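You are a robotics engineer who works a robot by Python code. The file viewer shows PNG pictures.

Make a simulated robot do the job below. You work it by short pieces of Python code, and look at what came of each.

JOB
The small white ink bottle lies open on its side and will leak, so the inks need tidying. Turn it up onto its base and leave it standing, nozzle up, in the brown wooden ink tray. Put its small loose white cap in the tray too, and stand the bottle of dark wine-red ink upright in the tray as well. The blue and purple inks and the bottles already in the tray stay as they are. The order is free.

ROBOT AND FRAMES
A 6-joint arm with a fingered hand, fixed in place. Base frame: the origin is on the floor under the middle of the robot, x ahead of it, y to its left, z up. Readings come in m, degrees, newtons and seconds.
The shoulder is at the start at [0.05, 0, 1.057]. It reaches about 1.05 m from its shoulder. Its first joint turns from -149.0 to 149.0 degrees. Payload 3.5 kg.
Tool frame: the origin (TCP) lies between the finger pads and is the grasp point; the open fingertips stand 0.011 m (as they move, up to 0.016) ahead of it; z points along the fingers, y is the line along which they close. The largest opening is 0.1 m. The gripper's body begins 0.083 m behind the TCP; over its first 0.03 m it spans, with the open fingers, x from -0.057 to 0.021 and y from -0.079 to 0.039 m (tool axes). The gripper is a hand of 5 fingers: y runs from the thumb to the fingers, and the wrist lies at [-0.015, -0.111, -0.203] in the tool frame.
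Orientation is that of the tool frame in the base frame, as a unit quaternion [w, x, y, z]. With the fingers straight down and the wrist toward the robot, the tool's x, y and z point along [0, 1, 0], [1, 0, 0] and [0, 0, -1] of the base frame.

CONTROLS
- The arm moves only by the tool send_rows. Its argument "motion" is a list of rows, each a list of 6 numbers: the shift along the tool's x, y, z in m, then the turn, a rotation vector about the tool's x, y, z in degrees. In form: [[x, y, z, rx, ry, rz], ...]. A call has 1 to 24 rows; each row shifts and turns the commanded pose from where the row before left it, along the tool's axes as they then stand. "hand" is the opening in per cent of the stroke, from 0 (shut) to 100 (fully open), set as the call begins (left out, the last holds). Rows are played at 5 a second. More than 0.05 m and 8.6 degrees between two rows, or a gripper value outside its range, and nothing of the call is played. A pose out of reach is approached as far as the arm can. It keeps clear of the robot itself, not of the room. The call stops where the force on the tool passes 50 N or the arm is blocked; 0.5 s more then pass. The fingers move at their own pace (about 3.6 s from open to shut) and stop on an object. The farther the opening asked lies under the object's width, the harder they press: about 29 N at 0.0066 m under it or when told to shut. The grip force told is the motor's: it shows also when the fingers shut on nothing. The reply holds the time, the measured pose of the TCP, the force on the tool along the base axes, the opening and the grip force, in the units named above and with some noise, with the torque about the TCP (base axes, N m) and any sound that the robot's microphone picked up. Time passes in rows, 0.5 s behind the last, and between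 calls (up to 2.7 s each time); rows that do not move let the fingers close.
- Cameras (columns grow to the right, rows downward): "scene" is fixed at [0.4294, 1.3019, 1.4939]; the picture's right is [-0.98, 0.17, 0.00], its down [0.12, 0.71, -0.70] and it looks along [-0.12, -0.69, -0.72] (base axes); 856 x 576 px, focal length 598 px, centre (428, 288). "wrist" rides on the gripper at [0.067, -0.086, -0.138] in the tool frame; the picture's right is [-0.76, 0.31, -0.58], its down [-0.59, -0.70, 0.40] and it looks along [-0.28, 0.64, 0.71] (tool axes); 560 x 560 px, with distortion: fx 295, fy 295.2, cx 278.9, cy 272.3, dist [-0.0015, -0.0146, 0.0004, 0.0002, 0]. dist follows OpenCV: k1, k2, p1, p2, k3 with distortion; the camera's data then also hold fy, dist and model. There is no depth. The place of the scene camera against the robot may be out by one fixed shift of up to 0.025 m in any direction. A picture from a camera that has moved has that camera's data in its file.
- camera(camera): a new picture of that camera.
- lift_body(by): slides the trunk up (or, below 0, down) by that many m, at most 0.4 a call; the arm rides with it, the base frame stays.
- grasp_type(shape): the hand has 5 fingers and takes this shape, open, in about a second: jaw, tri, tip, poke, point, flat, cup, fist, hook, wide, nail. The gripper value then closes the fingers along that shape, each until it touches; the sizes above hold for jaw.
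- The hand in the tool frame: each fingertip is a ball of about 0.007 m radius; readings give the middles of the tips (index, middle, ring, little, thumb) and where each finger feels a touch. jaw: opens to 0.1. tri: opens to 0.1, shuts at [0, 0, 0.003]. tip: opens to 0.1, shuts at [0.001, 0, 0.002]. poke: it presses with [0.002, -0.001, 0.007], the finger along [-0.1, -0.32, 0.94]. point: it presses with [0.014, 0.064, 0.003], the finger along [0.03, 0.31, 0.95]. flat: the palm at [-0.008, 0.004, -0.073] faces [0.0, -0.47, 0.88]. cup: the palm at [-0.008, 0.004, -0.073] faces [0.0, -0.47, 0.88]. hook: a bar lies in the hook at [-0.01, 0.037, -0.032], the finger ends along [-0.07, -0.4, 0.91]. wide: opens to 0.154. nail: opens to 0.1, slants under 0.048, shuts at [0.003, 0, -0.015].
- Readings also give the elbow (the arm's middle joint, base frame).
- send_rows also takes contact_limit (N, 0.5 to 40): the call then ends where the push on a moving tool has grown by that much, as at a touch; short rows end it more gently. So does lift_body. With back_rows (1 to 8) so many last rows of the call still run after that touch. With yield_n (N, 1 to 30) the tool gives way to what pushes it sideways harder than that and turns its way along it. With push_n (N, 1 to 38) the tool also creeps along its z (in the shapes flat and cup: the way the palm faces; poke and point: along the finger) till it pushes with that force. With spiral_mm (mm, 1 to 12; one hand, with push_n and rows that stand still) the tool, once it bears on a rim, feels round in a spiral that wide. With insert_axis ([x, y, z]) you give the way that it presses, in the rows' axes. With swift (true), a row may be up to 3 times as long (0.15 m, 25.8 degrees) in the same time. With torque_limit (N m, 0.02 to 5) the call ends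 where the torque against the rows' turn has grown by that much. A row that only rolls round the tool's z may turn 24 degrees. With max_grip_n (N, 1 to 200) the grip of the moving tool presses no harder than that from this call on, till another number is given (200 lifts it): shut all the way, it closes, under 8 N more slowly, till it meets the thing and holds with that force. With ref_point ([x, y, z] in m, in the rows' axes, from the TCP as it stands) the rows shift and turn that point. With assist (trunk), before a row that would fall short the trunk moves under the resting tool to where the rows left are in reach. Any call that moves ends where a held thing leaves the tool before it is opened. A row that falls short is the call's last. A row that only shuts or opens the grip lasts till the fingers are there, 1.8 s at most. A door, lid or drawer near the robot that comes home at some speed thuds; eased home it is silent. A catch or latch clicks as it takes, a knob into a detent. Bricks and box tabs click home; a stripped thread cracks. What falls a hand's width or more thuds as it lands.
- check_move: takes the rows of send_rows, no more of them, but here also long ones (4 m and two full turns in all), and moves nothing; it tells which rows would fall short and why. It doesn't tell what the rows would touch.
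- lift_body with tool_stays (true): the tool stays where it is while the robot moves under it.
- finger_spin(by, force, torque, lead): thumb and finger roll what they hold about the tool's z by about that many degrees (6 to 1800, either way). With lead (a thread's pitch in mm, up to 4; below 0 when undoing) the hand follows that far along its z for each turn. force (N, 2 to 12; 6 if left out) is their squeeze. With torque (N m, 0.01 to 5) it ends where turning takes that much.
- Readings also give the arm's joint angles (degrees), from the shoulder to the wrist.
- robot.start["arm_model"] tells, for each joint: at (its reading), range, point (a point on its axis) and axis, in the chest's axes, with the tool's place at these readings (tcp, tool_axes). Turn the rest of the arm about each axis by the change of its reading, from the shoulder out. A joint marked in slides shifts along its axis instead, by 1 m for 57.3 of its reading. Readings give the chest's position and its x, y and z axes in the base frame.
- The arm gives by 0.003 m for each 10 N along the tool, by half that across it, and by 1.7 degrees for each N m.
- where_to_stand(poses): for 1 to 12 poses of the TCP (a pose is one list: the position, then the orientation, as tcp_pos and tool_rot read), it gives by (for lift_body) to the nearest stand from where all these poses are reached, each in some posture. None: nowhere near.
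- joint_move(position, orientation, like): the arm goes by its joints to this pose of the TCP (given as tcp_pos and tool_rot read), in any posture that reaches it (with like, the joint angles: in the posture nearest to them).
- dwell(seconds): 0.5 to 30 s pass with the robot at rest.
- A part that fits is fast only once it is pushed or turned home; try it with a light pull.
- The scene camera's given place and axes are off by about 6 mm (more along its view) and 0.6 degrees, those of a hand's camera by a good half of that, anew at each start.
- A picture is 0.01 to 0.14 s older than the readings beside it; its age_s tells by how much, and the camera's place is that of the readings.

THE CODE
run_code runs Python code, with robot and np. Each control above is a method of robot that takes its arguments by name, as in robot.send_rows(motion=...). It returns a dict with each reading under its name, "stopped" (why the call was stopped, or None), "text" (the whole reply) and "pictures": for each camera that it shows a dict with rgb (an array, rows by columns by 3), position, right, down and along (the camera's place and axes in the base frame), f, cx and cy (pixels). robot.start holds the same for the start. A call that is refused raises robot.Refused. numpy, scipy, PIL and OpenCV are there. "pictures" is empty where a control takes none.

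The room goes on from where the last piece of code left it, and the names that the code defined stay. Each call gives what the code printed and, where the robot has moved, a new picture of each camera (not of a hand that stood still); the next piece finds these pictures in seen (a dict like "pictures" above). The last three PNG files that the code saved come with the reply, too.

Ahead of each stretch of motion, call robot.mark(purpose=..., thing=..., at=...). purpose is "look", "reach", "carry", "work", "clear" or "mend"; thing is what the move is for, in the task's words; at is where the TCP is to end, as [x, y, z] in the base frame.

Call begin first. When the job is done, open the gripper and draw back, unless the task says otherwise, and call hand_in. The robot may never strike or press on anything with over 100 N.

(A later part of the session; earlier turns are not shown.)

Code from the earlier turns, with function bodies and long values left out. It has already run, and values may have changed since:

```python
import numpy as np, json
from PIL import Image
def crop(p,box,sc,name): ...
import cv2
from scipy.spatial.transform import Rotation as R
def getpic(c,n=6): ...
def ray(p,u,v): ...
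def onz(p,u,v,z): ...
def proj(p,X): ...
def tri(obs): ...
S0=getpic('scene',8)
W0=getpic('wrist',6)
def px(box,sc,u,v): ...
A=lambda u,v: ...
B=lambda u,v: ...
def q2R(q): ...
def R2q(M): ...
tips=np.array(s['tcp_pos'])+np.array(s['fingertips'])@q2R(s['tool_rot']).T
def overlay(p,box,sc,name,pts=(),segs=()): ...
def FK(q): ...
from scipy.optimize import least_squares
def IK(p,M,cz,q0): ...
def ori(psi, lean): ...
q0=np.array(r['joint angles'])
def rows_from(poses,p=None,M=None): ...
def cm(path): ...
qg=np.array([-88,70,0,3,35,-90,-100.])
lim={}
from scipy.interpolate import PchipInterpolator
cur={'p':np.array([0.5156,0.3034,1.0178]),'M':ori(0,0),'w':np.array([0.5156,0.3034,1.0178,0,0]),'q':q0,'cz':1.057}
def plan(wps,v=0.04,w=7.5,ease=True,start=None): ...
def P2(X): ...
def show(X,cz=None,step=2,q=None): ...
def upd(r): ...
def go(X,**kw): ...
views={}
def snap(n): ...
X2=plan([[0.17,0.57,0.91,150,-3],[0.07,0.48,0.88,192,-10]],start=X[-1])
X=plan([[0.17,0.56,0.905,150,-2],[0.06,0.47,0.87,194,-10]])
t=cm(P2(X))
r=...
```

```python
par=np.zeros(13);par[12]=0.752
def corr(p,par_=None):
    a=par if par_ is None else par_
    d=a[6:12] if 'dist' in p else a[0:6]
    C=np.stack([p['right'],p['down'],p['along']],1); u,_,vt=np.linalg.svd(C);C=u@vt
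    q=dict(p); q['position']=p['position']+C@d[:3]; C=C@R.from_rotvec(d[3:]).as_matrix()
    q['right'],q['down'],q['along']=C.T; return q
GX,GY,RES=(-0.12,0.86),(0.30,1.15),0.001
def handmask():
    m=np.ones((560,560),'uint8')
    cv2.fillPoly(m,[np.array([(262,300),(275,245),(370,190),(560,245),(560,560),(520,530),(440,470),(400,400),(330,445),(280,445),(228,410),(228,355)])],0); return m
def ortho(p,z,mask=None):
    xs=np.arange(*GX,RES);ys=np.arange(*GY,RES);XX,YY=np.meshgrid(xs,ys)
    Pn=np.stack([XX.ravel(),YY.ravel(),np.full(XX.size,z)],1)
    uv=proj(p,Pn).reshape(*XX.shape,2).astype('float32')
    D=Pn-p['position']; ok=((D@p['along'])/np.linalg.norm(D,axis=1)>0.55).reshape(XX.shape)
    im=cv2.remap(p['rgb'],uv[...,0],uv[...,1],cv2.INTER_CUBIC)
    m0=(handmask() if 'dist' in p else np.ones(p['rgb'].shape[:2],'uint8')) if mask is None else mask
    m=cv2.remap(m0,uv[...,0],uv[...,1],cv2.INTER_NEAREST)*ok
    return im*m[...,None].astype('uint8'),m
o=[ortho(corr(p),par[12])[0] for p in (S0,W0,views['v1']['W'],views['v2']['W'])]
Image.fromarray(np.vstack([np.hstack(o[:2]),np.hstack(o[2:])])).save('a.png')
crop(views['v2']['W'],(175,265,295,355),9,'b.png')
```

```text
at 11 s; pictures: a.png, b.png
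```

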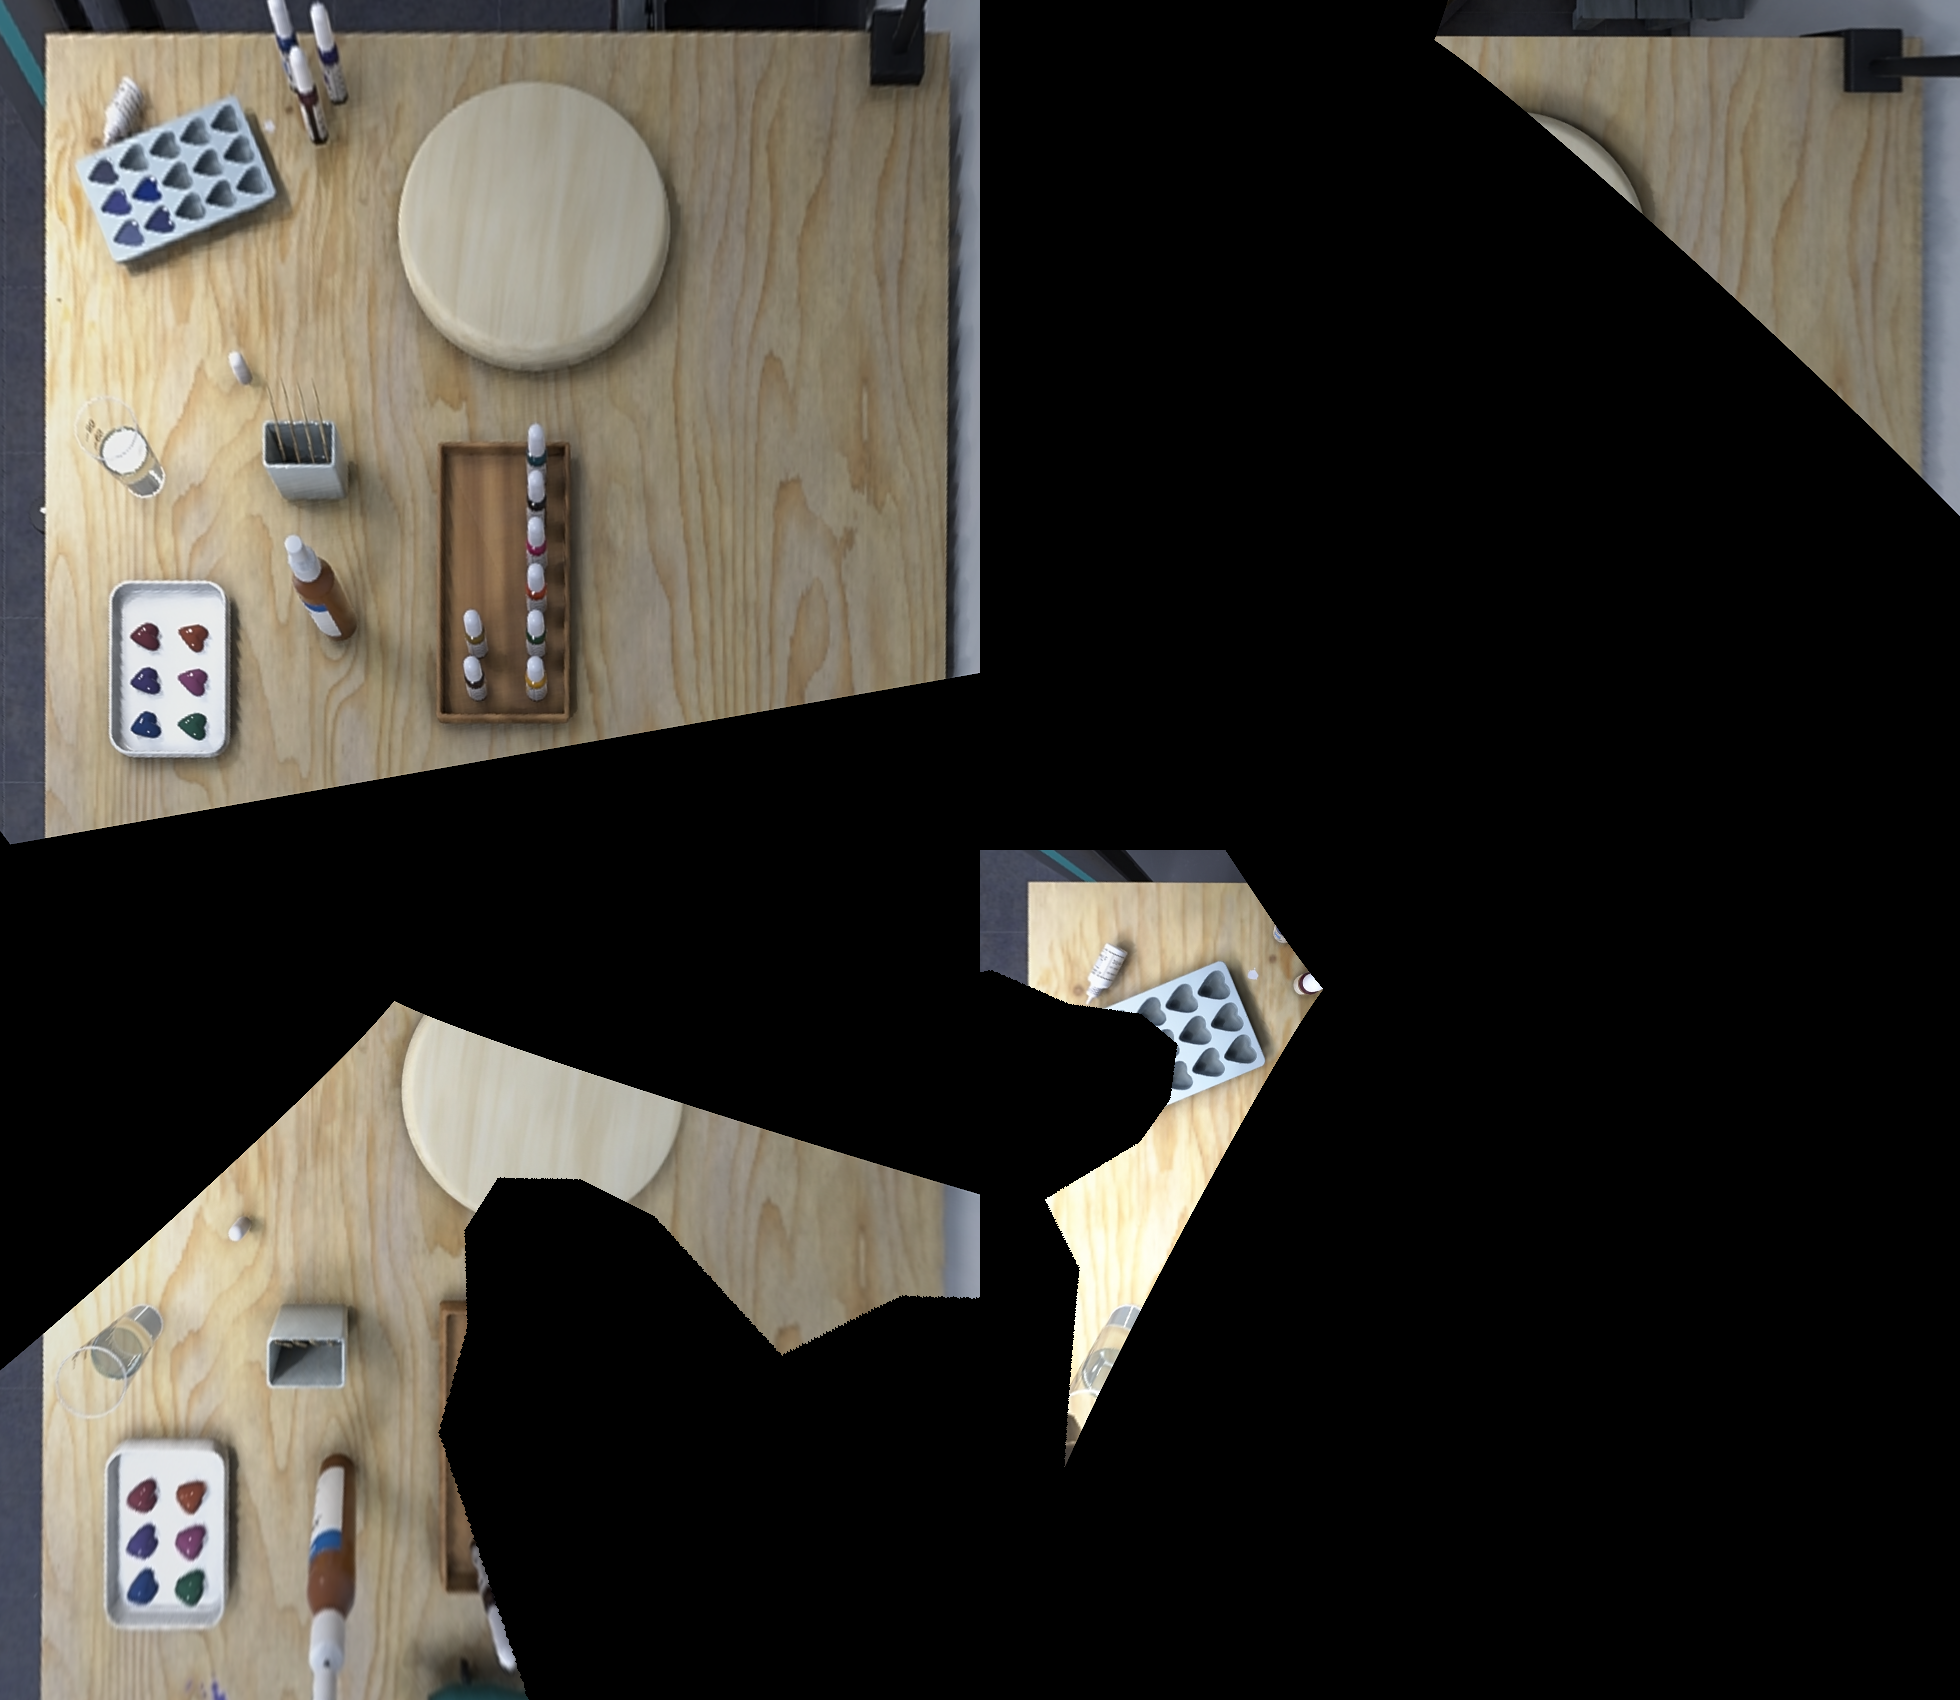

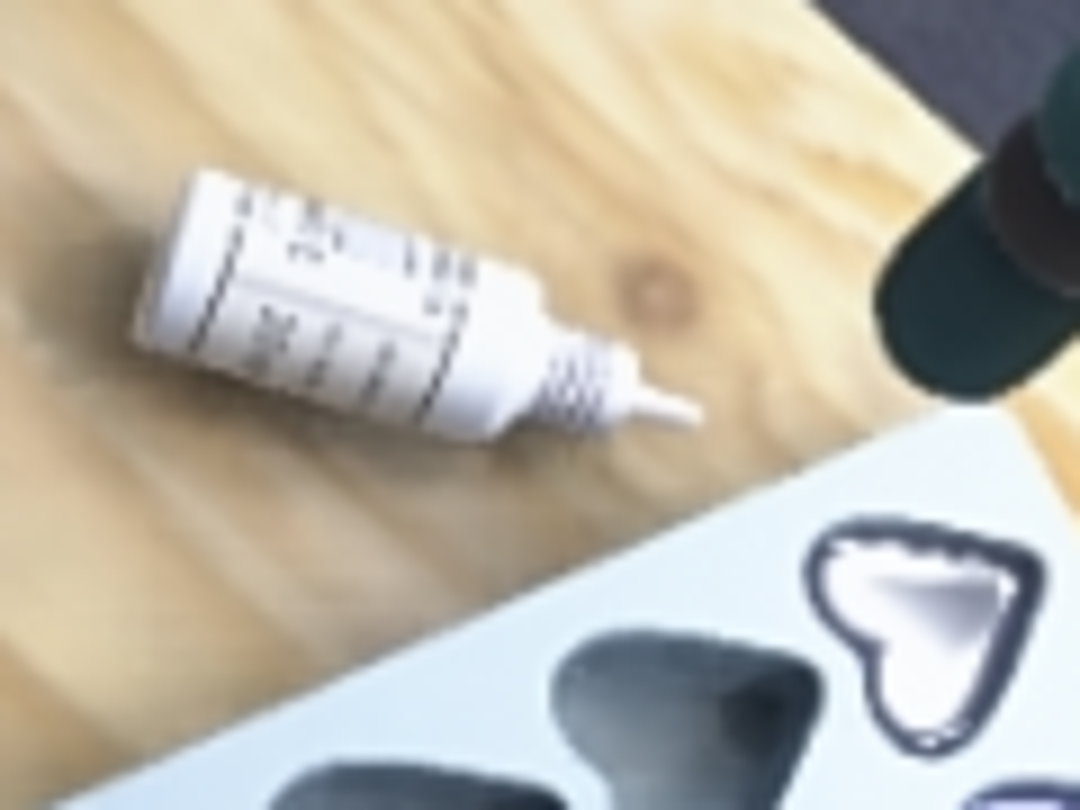

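```python
def tablemask():
    m=np.zeros((850,980),'uint8'); m[40:,52:938]=1
    for poly in [[(95,70),(155,70),(155,120),(240,88),(295,215),(115,280),(70,160)],[(268,0),(340,0),(355,110),(340,155),(305,155),(300,100),(272,70)],[(222,345),(262,345),(262,395),(222,395)],[(255,380),(335,380),(365,545),(260,545)],[(50,390),(140,390),(175,490),(120,575),(50,575)],[(100,575),(245,575),(245,785),(100,785)],[(280,530),(365,590),(365,850),(300,850)],[(430,420),(590,420),(590,850),(430,850)],[(815,0),(940,0),(940,98),(815,98)]]:
        cv2.fillPoly(m,[np.array(poly)],0)
    cv2.circle(m,(538,230),155,0,-1); return m
TM=tablemask()
def feat(p):
    im,m=ortho(corr(p),par[12]); m=(m[:850,:980]*TM).astype('float32'); im=im[:850,:980]
    m*= (im.min(2)<245)
    g=np.log(im[...,2].astype('float32')+im[...,1]+20)
    bl=lambda s_:cv2.GaussianBlur(g*m,(0,0),s_)/(cv2.GaussianBlur(m,(0,0),s_)+1e-6)
    return ((bl(1.2)-bl(7))*m).astype('float32'),m
def match(pa,pb,fa,fb,h=16,sr=7,thr=0.8):
    (A_,ma),(B_,mb)=fa,fb; out=[]; ca,cb=corr(pa),corr(pb)
    for y in range(h+sr,850-h-sr,14):
        for x in range(h+sr,980-h-sr,14):
            if ma[y-h:y+h+1,x-h:x+h+1].min()<1 or mb[y-h-2:y+h+3,x-h-2:x+h+3].min()<1: continue
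            c=cv2.matchTemplate(B_[y-h-sr:y+h+sr+1,x-h-sr:x+h+sr+1],A_[y-h:y+h+1,x-h:x+h+1],cv2.TM_CCOEFF_NORMED)
            j,i=np.unravel_index(c.argmax(),c.shape)
            if c[j,i]<thr or min(i,j)==0 or max(i,j)==2*sr: continue
            g=np.array([c[j,i+1]-c[j,i-1],c[j+1,i]-c[j-1,i]])/2
            hxy=(c[j+1,i+1]+c[j-1,i-1]-c[j+1,i-1]-c[j-1,i+1])/4
            H=-np.array([[c[j,i+1]+c[j,i-1]-2*c[j,i],hxy],[hxy,c[j+1,i]+c[j-1,i]-2*c[j,i]]])
            if np.linalg.eigvalsh(H)[0]<=1e-4: continue
            d=np.linalg.solve(H,g)
            if abs(d).max()>1.2: continue
            Xa=np.array([GX[0]+x*RES,GY[0]+y*RES,par[12]]);Xb=Xa+np.r_[(np.array([i,j])-sr+d)*RES,0]
            cov=np.linalg.inv(H)*(1.02-c[j,i])*0.25+np.eye(2)*0.3
            out.append((proj(ca,Xa)[0],proj(cb,Xb)[0],np.linalg.cholesky(np.linalg.inv(cov)).T))
    return out
def onzs(p,uv,z):
    if 'dist' in p:
        K=np.array([[p['f'],0,p['cx']],[0,p['fy'],p['cy']],[0,0,1]]);xy=cv2.undistortPoints(uv[:,None,:].astype(float),K,np.array(p['dist'],float))[:,0]
    else: xy=(uv-[p['cx'],p['cy']])/p['f']
    d=xy[:,:1]*p['right']+xy[:,1:]*p['down']+p['along']; return p['position']+d*((z-p['position'][2])/d[:,2:])
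def calib(pics,its=2,zprior=None):
    global par
    for it in range(its):
        F=[feat(p) for p in pics]; Ms=[]
        for i in range(len(pics)):
            for j in range(i+1,len(pics)):
                m=match(pics[i],pics[j],F[i],F[j])
                if len(m)>2: Ms.append((i,j,*[np.array(t) for t in zip(*m)]))
        sig=np.r_[[0.008,0.008,0.012],[0.01]*3,[0.003,0.003,0.004],[0.006]*3]
        def f(a):
            res=[a[:12]/sig]
            if zprior: res.append([(a[12]-zprior[0])/zprior[1]])
            C=[corr(p,a) for p in pics]
            for i,j,ua,ub,L in Ms:
                d=(onzs(C[i],ua,a[12])-onzs(C[j],ub,a[12]))[:,:2]*1000
                res.append(np.einsum('nij,nj->ni',L,d).ravel())
            return np.concatenate(res)
        o=least_squares(f,par,loss='soft_l1',x_scale=0.003);par=o.x
    print([(i,j,len(u)) for i,j,u,_,_ in Ms]);print('par',par,'rms',np.sqrt(np.mean(o.fun**2)),'sd',np.sqrt(np.diag(np.linalg.inv(o.jac.T@o.jac))))
calib([S0,W0,views['v1']['W'],views['v2']['W']])
ZT=par[12]
B=lambda u,v:px((175,265),9,u,v)
for nm,Wc in (('raw',views['v2']['W']),('cal',corr(views['v2']['W']))):
    c=[onz(Wc,*B(*t),ZT+0.0105) for t in [(200,168),(135,345),(535,272),(490,445),(703,415)]]
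    print(nm,np.array(c),np.linalg.norm(c[0]-c[1]),np.linalg.norm(c[2]-c[3]))
    b=(c[0]+c[1])/2;a=c[4]-b;print(b,np.linalg.norm(a),np.linalg.norm((c[2]+c[3])/2-b),np.degrees(np.arctan2(a[1],a[0])))
    for k in (0,1):
        a=c[2+k]-c[k];print(np.degrees(np.arctan2(a[1],a[0])))
print('mould',tri([(corr(S0),504.7,206.8),(Wc,109.5,387)]),tri([(corr(S0),496.5,242),(Wc,168,543)]))
```

```text
[(0, 1, 267), (0, 2, 324), (0, 3, 33), (1, 2, 19)]
par [-0.0187 -0.0125  0.0113 -0.0043  0.0158  0.0082  0.0062 -0.0016 -0.0013
 -0.0114  0.0034  0.0096  0.7607] rms 0.2277183466840888 sd [0.0029 0.0013 0.0037 0.0004 0.0022 0.0021 0.0012 0.0014 0.0017 0.0017
 0.0014 0.0021 0.002 ]
raw [[ 0.0168  0.3967  0.7712]
 [ 0.0363  0.4061  0.7712]
 [-0.0011  0.4293  0.7712]
 [ 0.0182  0.4387  0.7712]
 [-0.0018  0.4533  0.7712]] 0.02169273606213511 0.021467060633252648
[0.0266 0.4014 0.7712] 0.05915447241527916 0.037218040130156706 118.64191668070612
118.72046666060386
119.0568965579359
cal [[ 0.0126  0.4019  0.7712]
 [ 0.0325  0.4111  0.7712]
 [-0.005   0.4351  0.7712]
 [ 0.0146  0.4444  0.7712]
 [-0.0055  0.4595  0.7712]] 0.02192736865244634 0.021692369869526374
[0.0225 0.4065 0.7712] 0.059973122021915105 0.03773871124109499 117.79477886877717
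117.86564703921005
118.21016043043637
mould (array([0.1223, 0.4173, 0.7767]), [np.float64(0.000359339787061681), np.float64(0.0003593397870616672)]) (array([0.1645, 0.512 , 0.7761]), [np.float64(0.0007013970055925454), np.float64(0.0007013970055925017)])
at 11 s; pictures: none, as the robot has not moved
```

```python
print(proj(corr(S0),tips))
a_=np.array([np.cos(np.radians(118)),np.sin(np.radians(118)),0]); G=np.array([0.0225,0.4065,0.771])+0.024*a_
print(G)
X=plan([[G[0],G[1]-0.004,0.818,208,-24]]); show(X)
for th in (30,32,34,36):
  for zz in (0.772,0.78):
    print(th,zz,cm(P2(X)+P2(np.array([[G[0],G[1],zz,208,-th]])))[:120])
t=cm(P2(X));print(t)
if t.startswith('every'):
    r=go(X); S,W=snap('v3')
```

```text
[[238.8439  81.7612]
 [238.8932  80.1514]
 [238.9014  72.7761]
 [238.5133  56.5313]
 [307.6312  76.3699]]
[0.0112 0.4277 0.771 ]
0 [  0.054   0.464   0.864 195.75  -11.75 ] [ -80.   75.    0.    6.   29. -101. -113.] wrist [0.146 0.548 1.059] cam [0.147 0.451 1.012]
2 [  0.026   0.438   0.834 203.625 -19.625] [ -85.   71.    0.    6.   25. -105. -112.] wrist [0.095 0.558 1.02 ] cam [0.112 0.457 0.987]
4 [  0.011   0.424   0.818 208.    -24.   ] [ -89.   69.    0.    7.   22. -106. -112.] wrist [0.064 0.561 0.997] cam [0.09  0.46  0.971]
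30 0.772 every row is in reach
30 0.78 every row is in reach
32 0.772 would fall short: row 6 (row 6: the arm would meet the robot's body; short by 0.009 m and 1.0 degrees; no clear posture 
32 0.78 would fall short: row 6 (row 6: the arm would meet the robot's body; short by 0.011 m and 2.0 degrees; no clear posture 
34 0.772 would fall short: row 6 (row 6: the arm would meet the robot's body; short by 0.02 m and 4.0 degrees; no clear posture r
34 0.78 would fall short: row 6 (row 6: the arm would meet the robot's body; short by 0.019 m and 5.0 degrees; no clear posture 
36 0.772 would fall short: row 6 (row 6: the arm would meet the robot's body; short by 0.027 m and 7.0 degrees; no clear posture 
36 0.78 would fall short: row 6 (row 6: the arm would meet the robot's body; short by 0.024 m and 7.0 degrees; no clear posture 
every row is in reach
time_s: 13.0
tcp_pos: [0.0131, 0.4213, 0.819]
tool_rot: [0.108, 0.838, -0.504, 0.178]
force: [-0.4, -0.2, 0.0]
ft_torque: [0.0, 0.03, -0.02]
width: 0.0407
grasp_force: 0.1
shape: tip
fingertips: [[0.0002, 0.026, 0.0036], [-0.0086, -0.0119, -0.0314], [-0.024, -0.0169, -0.0411], [-0.0329, -0.0162, -0.0485], [0.0007, -0.028, 0.0036]]
joint angles: [-88.2, 69.1, 0.0, 6.7, 22.2, -106.4, -112.7]
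elbow: [0.066, 0.4653, 1.0333]
joints allow a turn about the tool's z of: [60.0, -20.0]
trunk travel left (down, up): [-0.707, 0.003]
chest position: [-0.003, 0.0025, 1.2113]
chest axes: [[1.0, 0.0, 0.0019], [0.0, 1.0, -0.0019], [-0.0019, 0.0019, 1.0]]
stopped: None cmd [  0.0112   0.4237   0.818  208.     -24.    ] err [ 0.0019 -0.0024  0.001 ] [-0.1104  0.0386  0.0246]
at 13 s; pictures: scene, wrist
```

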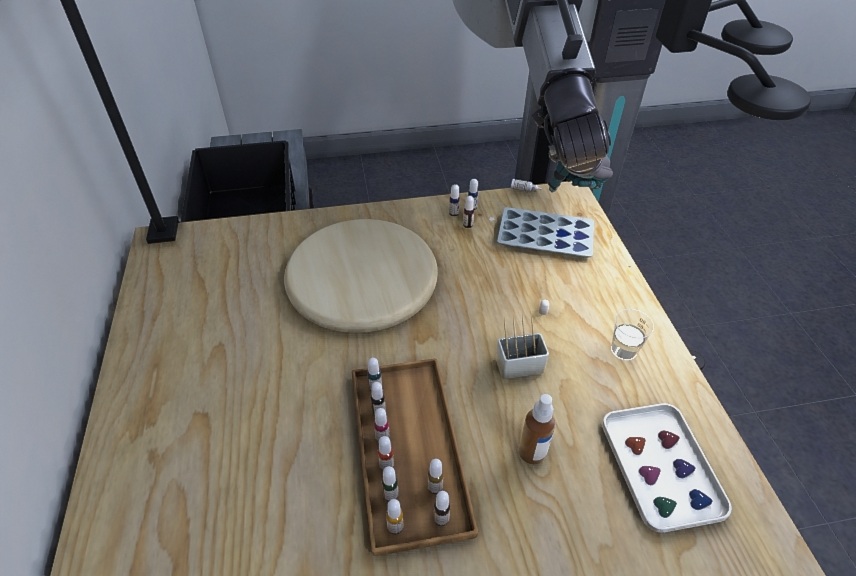

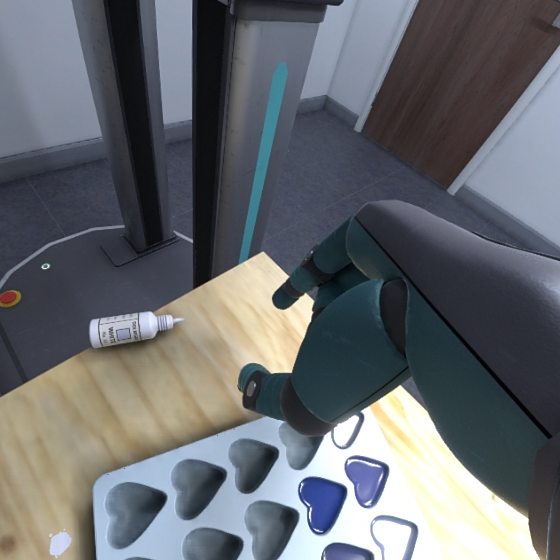

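```python
Sa,Wa=views['v3']['S'],views['v3']['W']
S,W=snap('v3b')
box=(75,290,205,365)
ims=[np.array(Image.fromarray(p['rgb']).crop(box).resize((130*8,75*8),Image.BICUBIC)) for p in ([r['pictures']['wrist']] if r['pictures'] else [])+[Wa,W]]
print(len(ims))
Image.fromarray(np.vstack(ims)).save('a.png')
crop(S,(495,165,565,215),14,'b.png')
crop(W,box,8,'c.png')
calib([S0,W0,views['v1']['W'],views['v2']['W'],W])
```

```text
2
[(0, 1, 267), (0, 2, 325), (0, 3, 33), (1, 2, 19)]
par [-0.0187 -0.0125  0.0112 -0.0043  0.0158  0.0082  0.0062 -0.0016 -0.0013
 -0.0114  0.0034  0.0096  0.7606] rms 0.2267472746829072 sd [0.0029 0.0013 0.0037 0.0004 0.0022 0.0021 0.0012 0.0014 0.0017 0.0017
 0.0014 0.0021 0.002 ]
at 13 s; pictures: a.png, b.png, c.png
```

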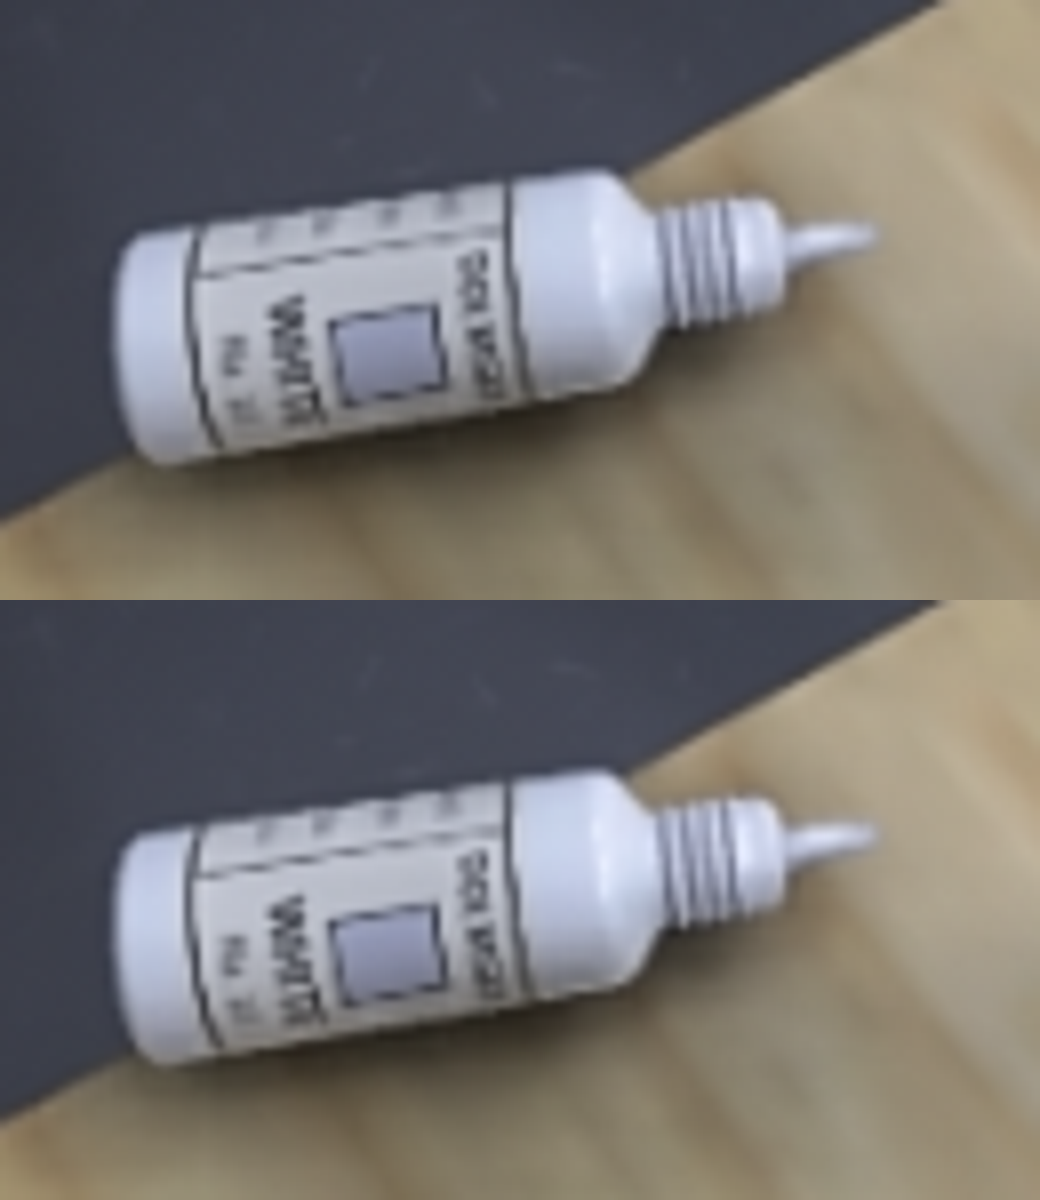

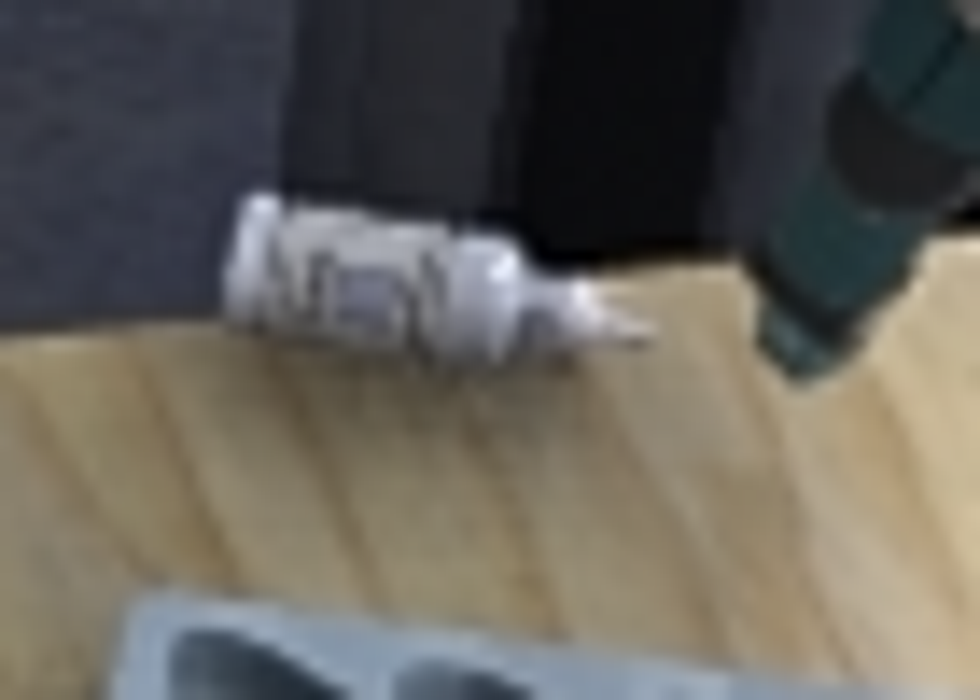

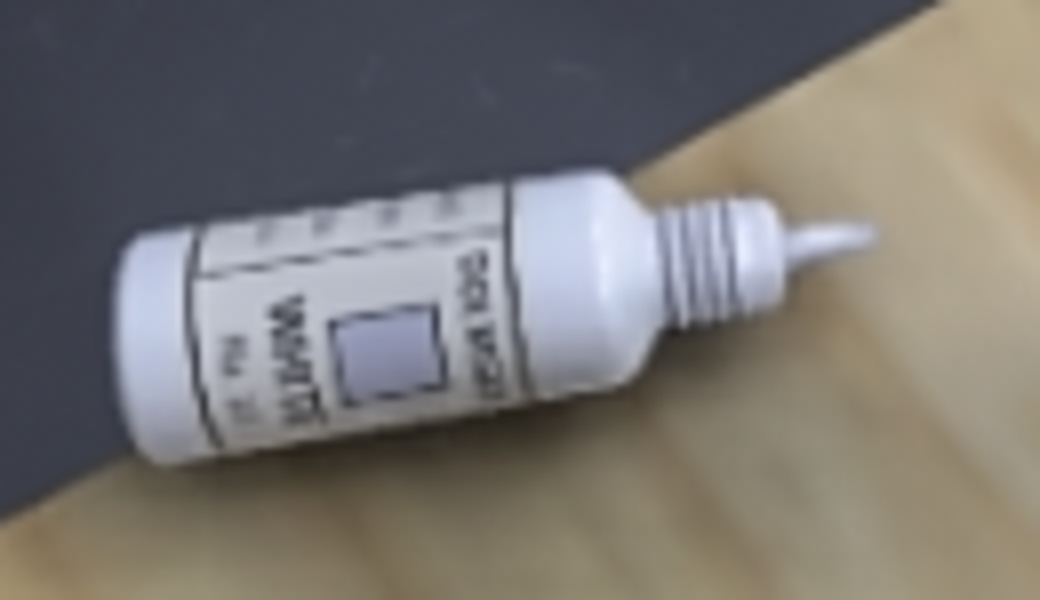

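```python
B=lambda u,v:px((75,290),8,u,v);A=lambda u,v:px((495,165),14,u,v)
for nm,Wc,Sc,zt in (('raw',W,S,0.754),('cal',corr(W),corr(S),par[12])):
    c=[onz(Wc,*B(*t),zt+0.011) for t in [(128,235),(150,468),(612,168),(632,383),(880,233)]]
    print(nm,np.array(c),np.linalg.norm(c[0]-c[1]),np.linalg.norm(c[2]-c[3]))
    b=(c[0]+c[1])/2;a=c[4]-b;print(b,np.linalg.norm(a),np.linalg.norm((c[2]+c[3])/2-b),np.degrees(np.arctan2(a[1],a[0])))
    print('tip tri',tri([(Wc,*B(880,233)),(Sc,*A(657,333))]),'corner',tri([(Wc,264,251.5),(Sc,584.5,179.5)]))
    print('edge',onz(Wc,*B(0,522),zt),onz(Wc,*B(945,0),zt))
o=[ortho(corr(p),par[12])[0][:260,30:360] for p in (S0,S,views['v2']['W'],W)]
Image.fromarray(np.vstack([np.hstack(o[:2]),np.hstack(o[2:])])).resize((1320,1040),Image.BICUBIC).save('a.png')
ang=np.degrees(np.arctan2(a[1],a[0]));a_=a/np.linalg.norm(a);G=b+0.024*a_
for th in (20,25,30,35,40,45):
    M=ori(ang+90,-th);M2=ori(ang-90,th)
    print(th,IK(G,M,1.211,cur['q']).round(1),IK(G+[0,0,0.04],M,1.211,cur['q']).round(1),IK(G,M2,1.211,q0).round(1))
```

```text
raw [[0.0854 0.3235 0.765 ]
 [0.0931 0.3449 0.765 ]
 [0.05   0.3409 0.765 ]
 [0.0594 0.3611 0.765 ]
 [0.0345 0.361  0.765 ]] 0.022754476144509837 0.022199435429452585
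[0.0892 0.3342 0.765 ] 0.060978379882534454 0.03841533462119645 153.940656386096
tip tri (array([0.0308, 0.36  , 0.7614]), [np.float64(0.002763967305685067), np.float64(0.00276396730568516)]) corner (array([-0.0742,  0.3355,  0.7518]), [np.float64(0.0012844301395747843), np.float64(0.0012844301395748415)])
edge [0.1044 0.3363 0.754 ] [0.011  0.3361 0.754 ]
cal [[0.0813 0.3306 0.7716]
 [0.0891 0.3514 0.7716]
 [0.0468 0.3482 0.7716]
 [0.0562 0.3677 0.7716]
 [0.0319 0.3681 0.7716]] 0.022236859851697682 0.021667786268718608
[0.0852 0.341  0.7716] 0.059817647525767716 0.03770757610593454 153.0865917899185
tip tri (array([0.032 , 0.3685, 0.7725]), [np.float64(9.938317658545442e-05), np.float64(9.938317658547527e-05)]) corner (array([-0.0671,  0.3498,  0.7671]), [np.float64(0.0006598177372954662), np.float64(0.0006598177372955393)])
edge [0.1002 0.3427 0.7606] [0.0087 0.3441 0.7606]
code12:16: RuntimeWarning: overflow encountered in cast
  uv=proj(p,Pn).reshape(*XX.shape,2).astype('float32')
20 [ -91.3   62.5    0.     4.1    2.5 -103.9 -145.3] [ -91.3   66.3    0.     3.1    2.6 -107.7 -145.1] [-107.3   50.1    0.    -5.7  -55.6  -48.3   75.4]
25 [ -92.9   62.2    0.     4.7    0.3 -105.9 -141.7] [ -92.9   65.9    0.     3.7    0.4 -109.6 -141.7] [-109.6   50.6    0.    -5.   -55.9  -53.9   74. ]
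30 [ -94.4   61.7    0.     5.4   -1.8 -108.  -138.2] [ -94.4   65.3    0.     4.4   -1.8 -111.6 -138.4] [-111.6   50.9    0.    -4.2  -56.5  -59.2   72.5]
35 [ -95.8   61.1    0.     6.    -3.8 -110.2 -135. ] [ -95.8   64.7    0.     5.    -3.8 -113.8 -135.2] [-113.4   51.     0.    -3.3  -57.1  -64.2   70.9]
40 [ -97.    60.5    0.     6.7   -5.7 -112.6 -131.8] [ -97.    63.9    0.     5.7   -5.8 -116.  -132.2] [-115.    51.     0.    -2.5  -57.9  -69.    69.3]
45 [ -98.1   59.7    0.     7.5   -7.5 -115.  -128.8] [ -98.1   63.1    0.     6.4   -7.7 -118.3 -129.3] [-116.4   50.8    0.    -1.6  -58.8  -73.5   67.6]
at 13 s; pictures: a.png
```

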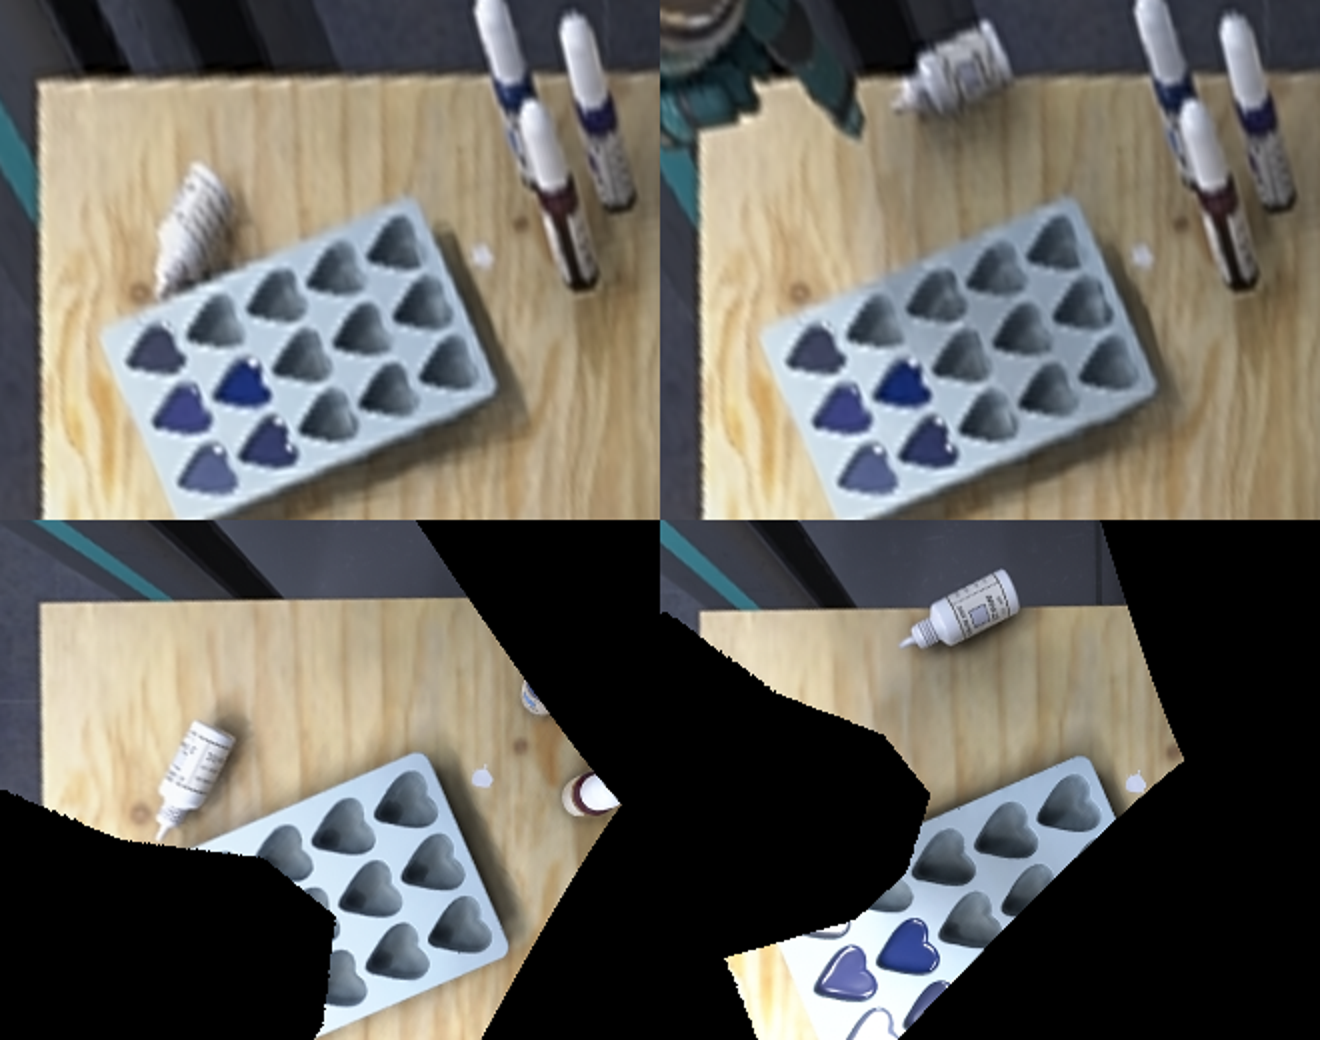

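```python
W2,W3=views['v2']['W'],views['v3b']['W']
for a2,a3 in [((204.8,211),(264,251.5)),((87,437),(60.5,542.5))]: print(tri([(W2,*a2),(W3,*a3)]))
ang=153.9;a_=np.array([np.cos(np.radians(ang)),np.sin(np.radians(ang)),0])
G=np.array([0.0892,0.3355,0.767])+0.026*a_;print(G)
X=plan([[G[0],G[1],0.808,ang+90,-30]]); show(X)
t=cm(P2(X)+P2(np.array([[G[0],G[1],0.765,ang+90,-32]])));print(t)
if t.startswith('every'):
    robot.mark(purpose='reach',thing='small white ink bottle',at=[float(v) for v in G])
    r=go(X); S,W=snap('v4')
    def tipsw(r): return np.array(r['tcp_pos'])+np.array(r['fingertips'])@q2R(r['tool_rot']).T
    overlay(W,(170,270,330,430),6,'a.png',tipsw(r))
    overlay(S,(495,130,595,215),10,'b.png',tipsw(r))
```

```text
(array([-0.0852,  0.3265,  0.7363]), [np.float64(0.0009679296975590073), np.float64(0.0009679296975589457)])
(array([0.1524, 0.4254, 0.7469]), [np.float64(0.0009985048616369173), np.float64(0.0009985048616370003)])
[0.0659 0.3469 0.767 ]
0 [  0.015   0.418   0.817 210.762 -24.462] [ -89.   69.    0.    7.   21. -107. -114.] wrist [0.061 0.559 0.996] cam [0.091 0.458 0.971]
2 [  0.034   0.391   0.814 223.188 -26.538] [ -91.   68.    0.    6.   12. -110. -124.] wrist [0.044 0.543 0.989] cam [0.096 0.451 0.967]
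4 [  0.055   0.362   0.81  236.996 -28.846] [ -93.   66.    0.    5.    3. -111. -134.] wrist [0.023 0.515 0.98 ] cam [0.096 0.438 0.963]
6 [  0.066   0.347   0.808 243.9   -30.   ] [ -94.   65.    0.    4.   -2. -111. -139.] wrist [0.012 0.497 0.976] cam [0.094 0.429 0.961]
every row is in reach
time_s: 15.1
tcp_pos: [0.0682, 0.3448, 0.8093]
tool_rot: [0.058, 0.941, -0.218, 0.253]
force: [0.3, 0.6, -0.9]
ft_torque: [-0.03, 0.05, -0.03]
width: 0.0407
grasp_force: 0.0
shape: tip
fingertips: [[0.0002, 0.026, 0.0036], [-0.0086, -0.0119, -0.0314], [-0.024, -0.0169, -0.0411], [-0.0329, -0.0162, -0.0485], [0.0007, -0.028, 0.0036]]
joint angles: [-94.1, 64.8, 0.0, 3.8, -2.6, -110.8, -139.6]
elbow: [0.0212, 0.4029, 1.02]
joints allow a turn about the tool's z of: [40.0, 0.0]
trunk travel left (down, up): [-0.707, 0.003]
chest position: [-0.003, 0.0023, 1.2113]
chest axes: [[1.0, 0.0, 0.0019], [0.0, 1.0, -0.0017], [-0.0019, 0.0017, 1.0]]
stopped: None cmd [  0.0659   0.3469   0.808  243.9    -30.    ] err [ 0.0023 -0.0021  0.0013] [0.0725 0.0824 0.0065]
at 15 s; pictures: scene, wrist, a.png, b.png
```

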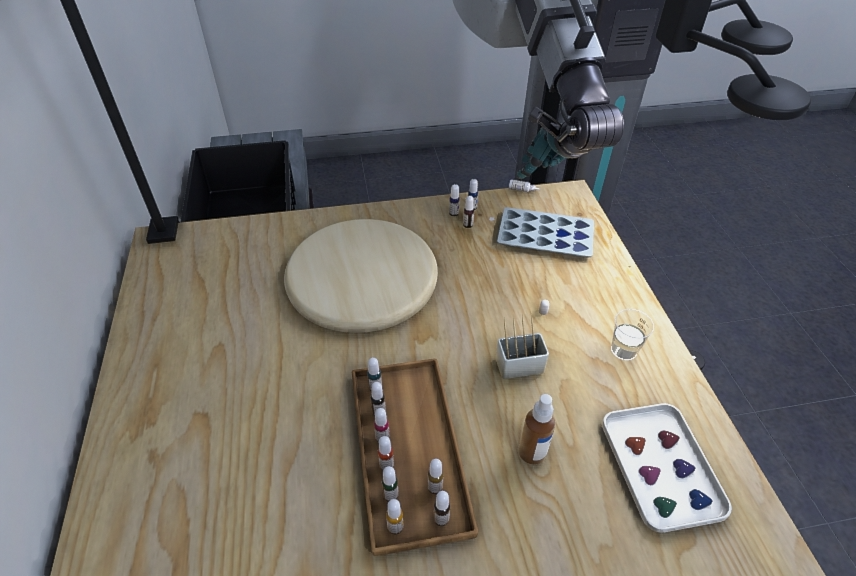

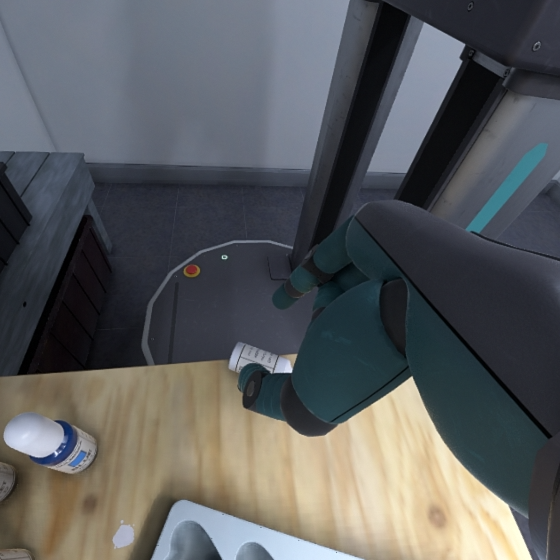

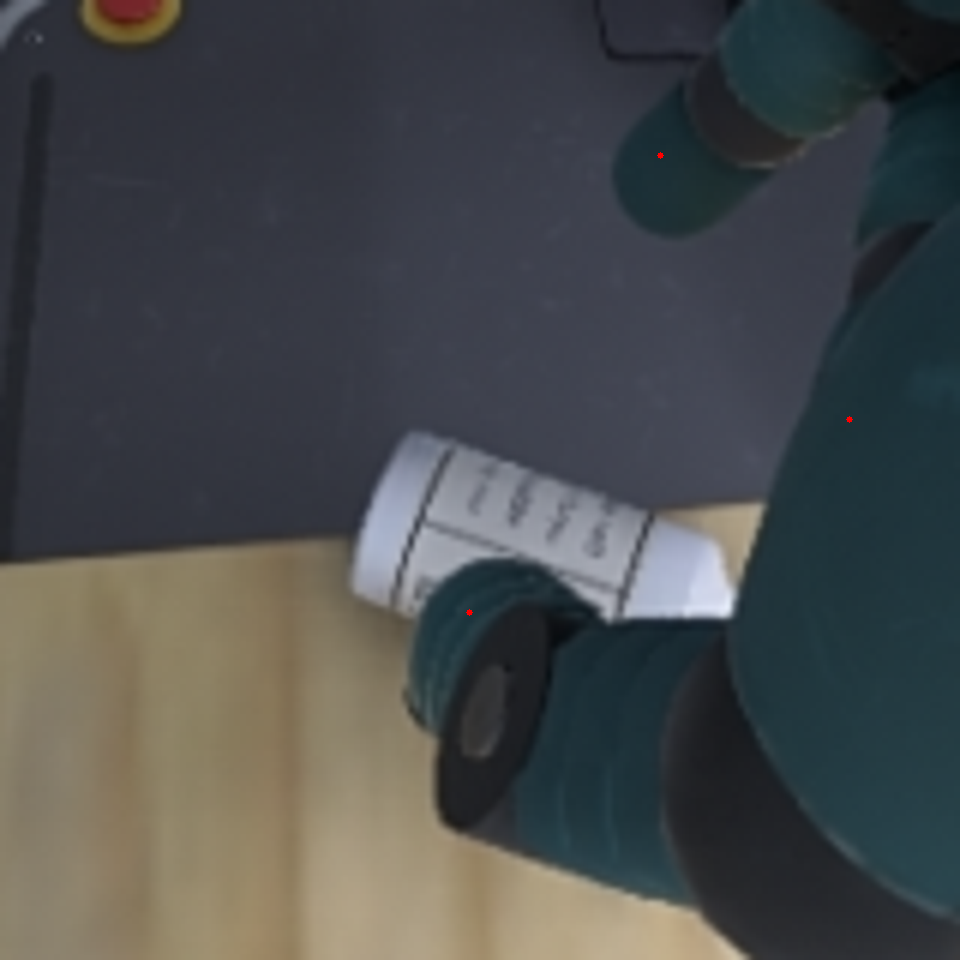

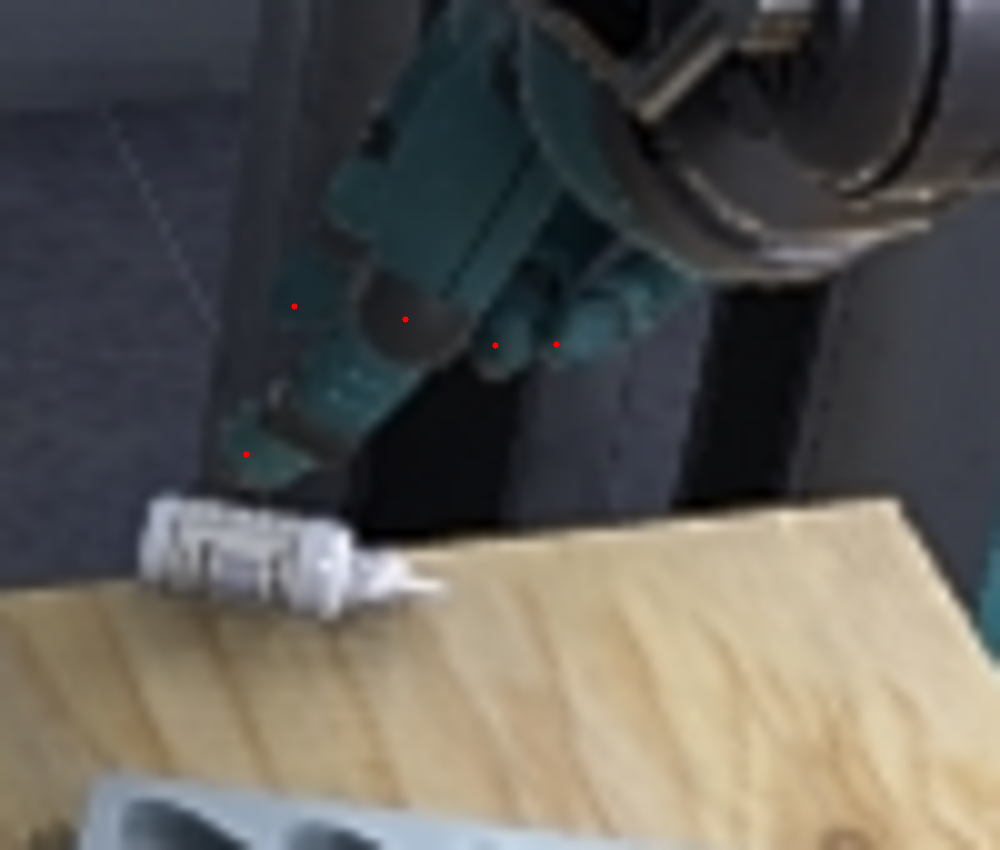

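```python
W4,S4=views['v4']['W'],views['v4']['S']
Sn,Wn=snap('v4b')
B=lambda u,v:px((170,270),6,u,v)
for zt in (0.746,0.750,0.754,0.758):
    c=[onz(W4,*B(*t),zt+0.011) for t in [(412,430),(355,597),(718,540)]]
    a=c[2]-c[0]
    print(zt,(c[0]+c[1])/2,np.linalg.norm(c[0]-c[1]),np.linalg.norm(a),np.degrees(np.arctan2(a[1],a[0])),'edge',onz(W4,*B(0,565),zt),onz(W4,*B(760,501),zt),'blot',onz(W4,123.5,536,zt),onz(W3,60.5,542.5,zt))
o=[ortho(p,0.752)[0][:200,30:360] for p in (views['v3b']['S'],Sn,W3,Wn,W2,W4)]
Image.fromarray(np.vstack([np.hstack(o[:2]),np.hstack(o[2:4]),np.hstack(o[4:])])).resize((1650,1500),Image.BICUBIC).save('a.png')
box=(500,170,550,200)
Image.fromarray(np.vstack([np.array(Image.fromarray(p['rgb']).crop(box).resize((800,480),Image.BICUBIC)) for p in (views['v3b']['S'],S4,Sn)])).save('b.png')
```

```text
0.746 [0.0884 0.3365 0.757 ] 0.022024360423746944 0.04013959989301277 154.15381459813213 edge [0.1343 0.3346 0.746 ] [0.0396 0.3343 0.746 ] blot [0.1502 0.4286 0.746 ] [0.1528 0.4263 0.746 ]
0.75 [0.0885 0.3383 0.761 ] 0.021592298424261937 0.039352162916200334 154.1538145981322 edge [0.1336 0.3364 0.75  ] [0.0406 0.3361 0.75  ] blot [0.1492 0.4286 0.75  ] [0.1517 0.4269 0.75  ]
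0.754 [0.0886 0.3401 0.765 ] 0.021160236424776976 0.03856472593938795 154.1538145981321 edge [0.1328 0.3381 0.754 ] [0.0416 0.3378 0.754 ] blot [0.1481 0.4286 0.754 ] [0.1506 0.4274 0.754 ]
0.758 [0.0887 0.3419 0.769 ] 0.02072817442529197 0.037777288962575505 154.1538145981322 edge [0.1321 0.3399 0.758 ] [0.0426 0.3396 0.758 ] blot [0.1471 0.4285 0.758 ] [0.1495 0.428  0.758 ]
at 15 s; pictures: a.png, b.png
```

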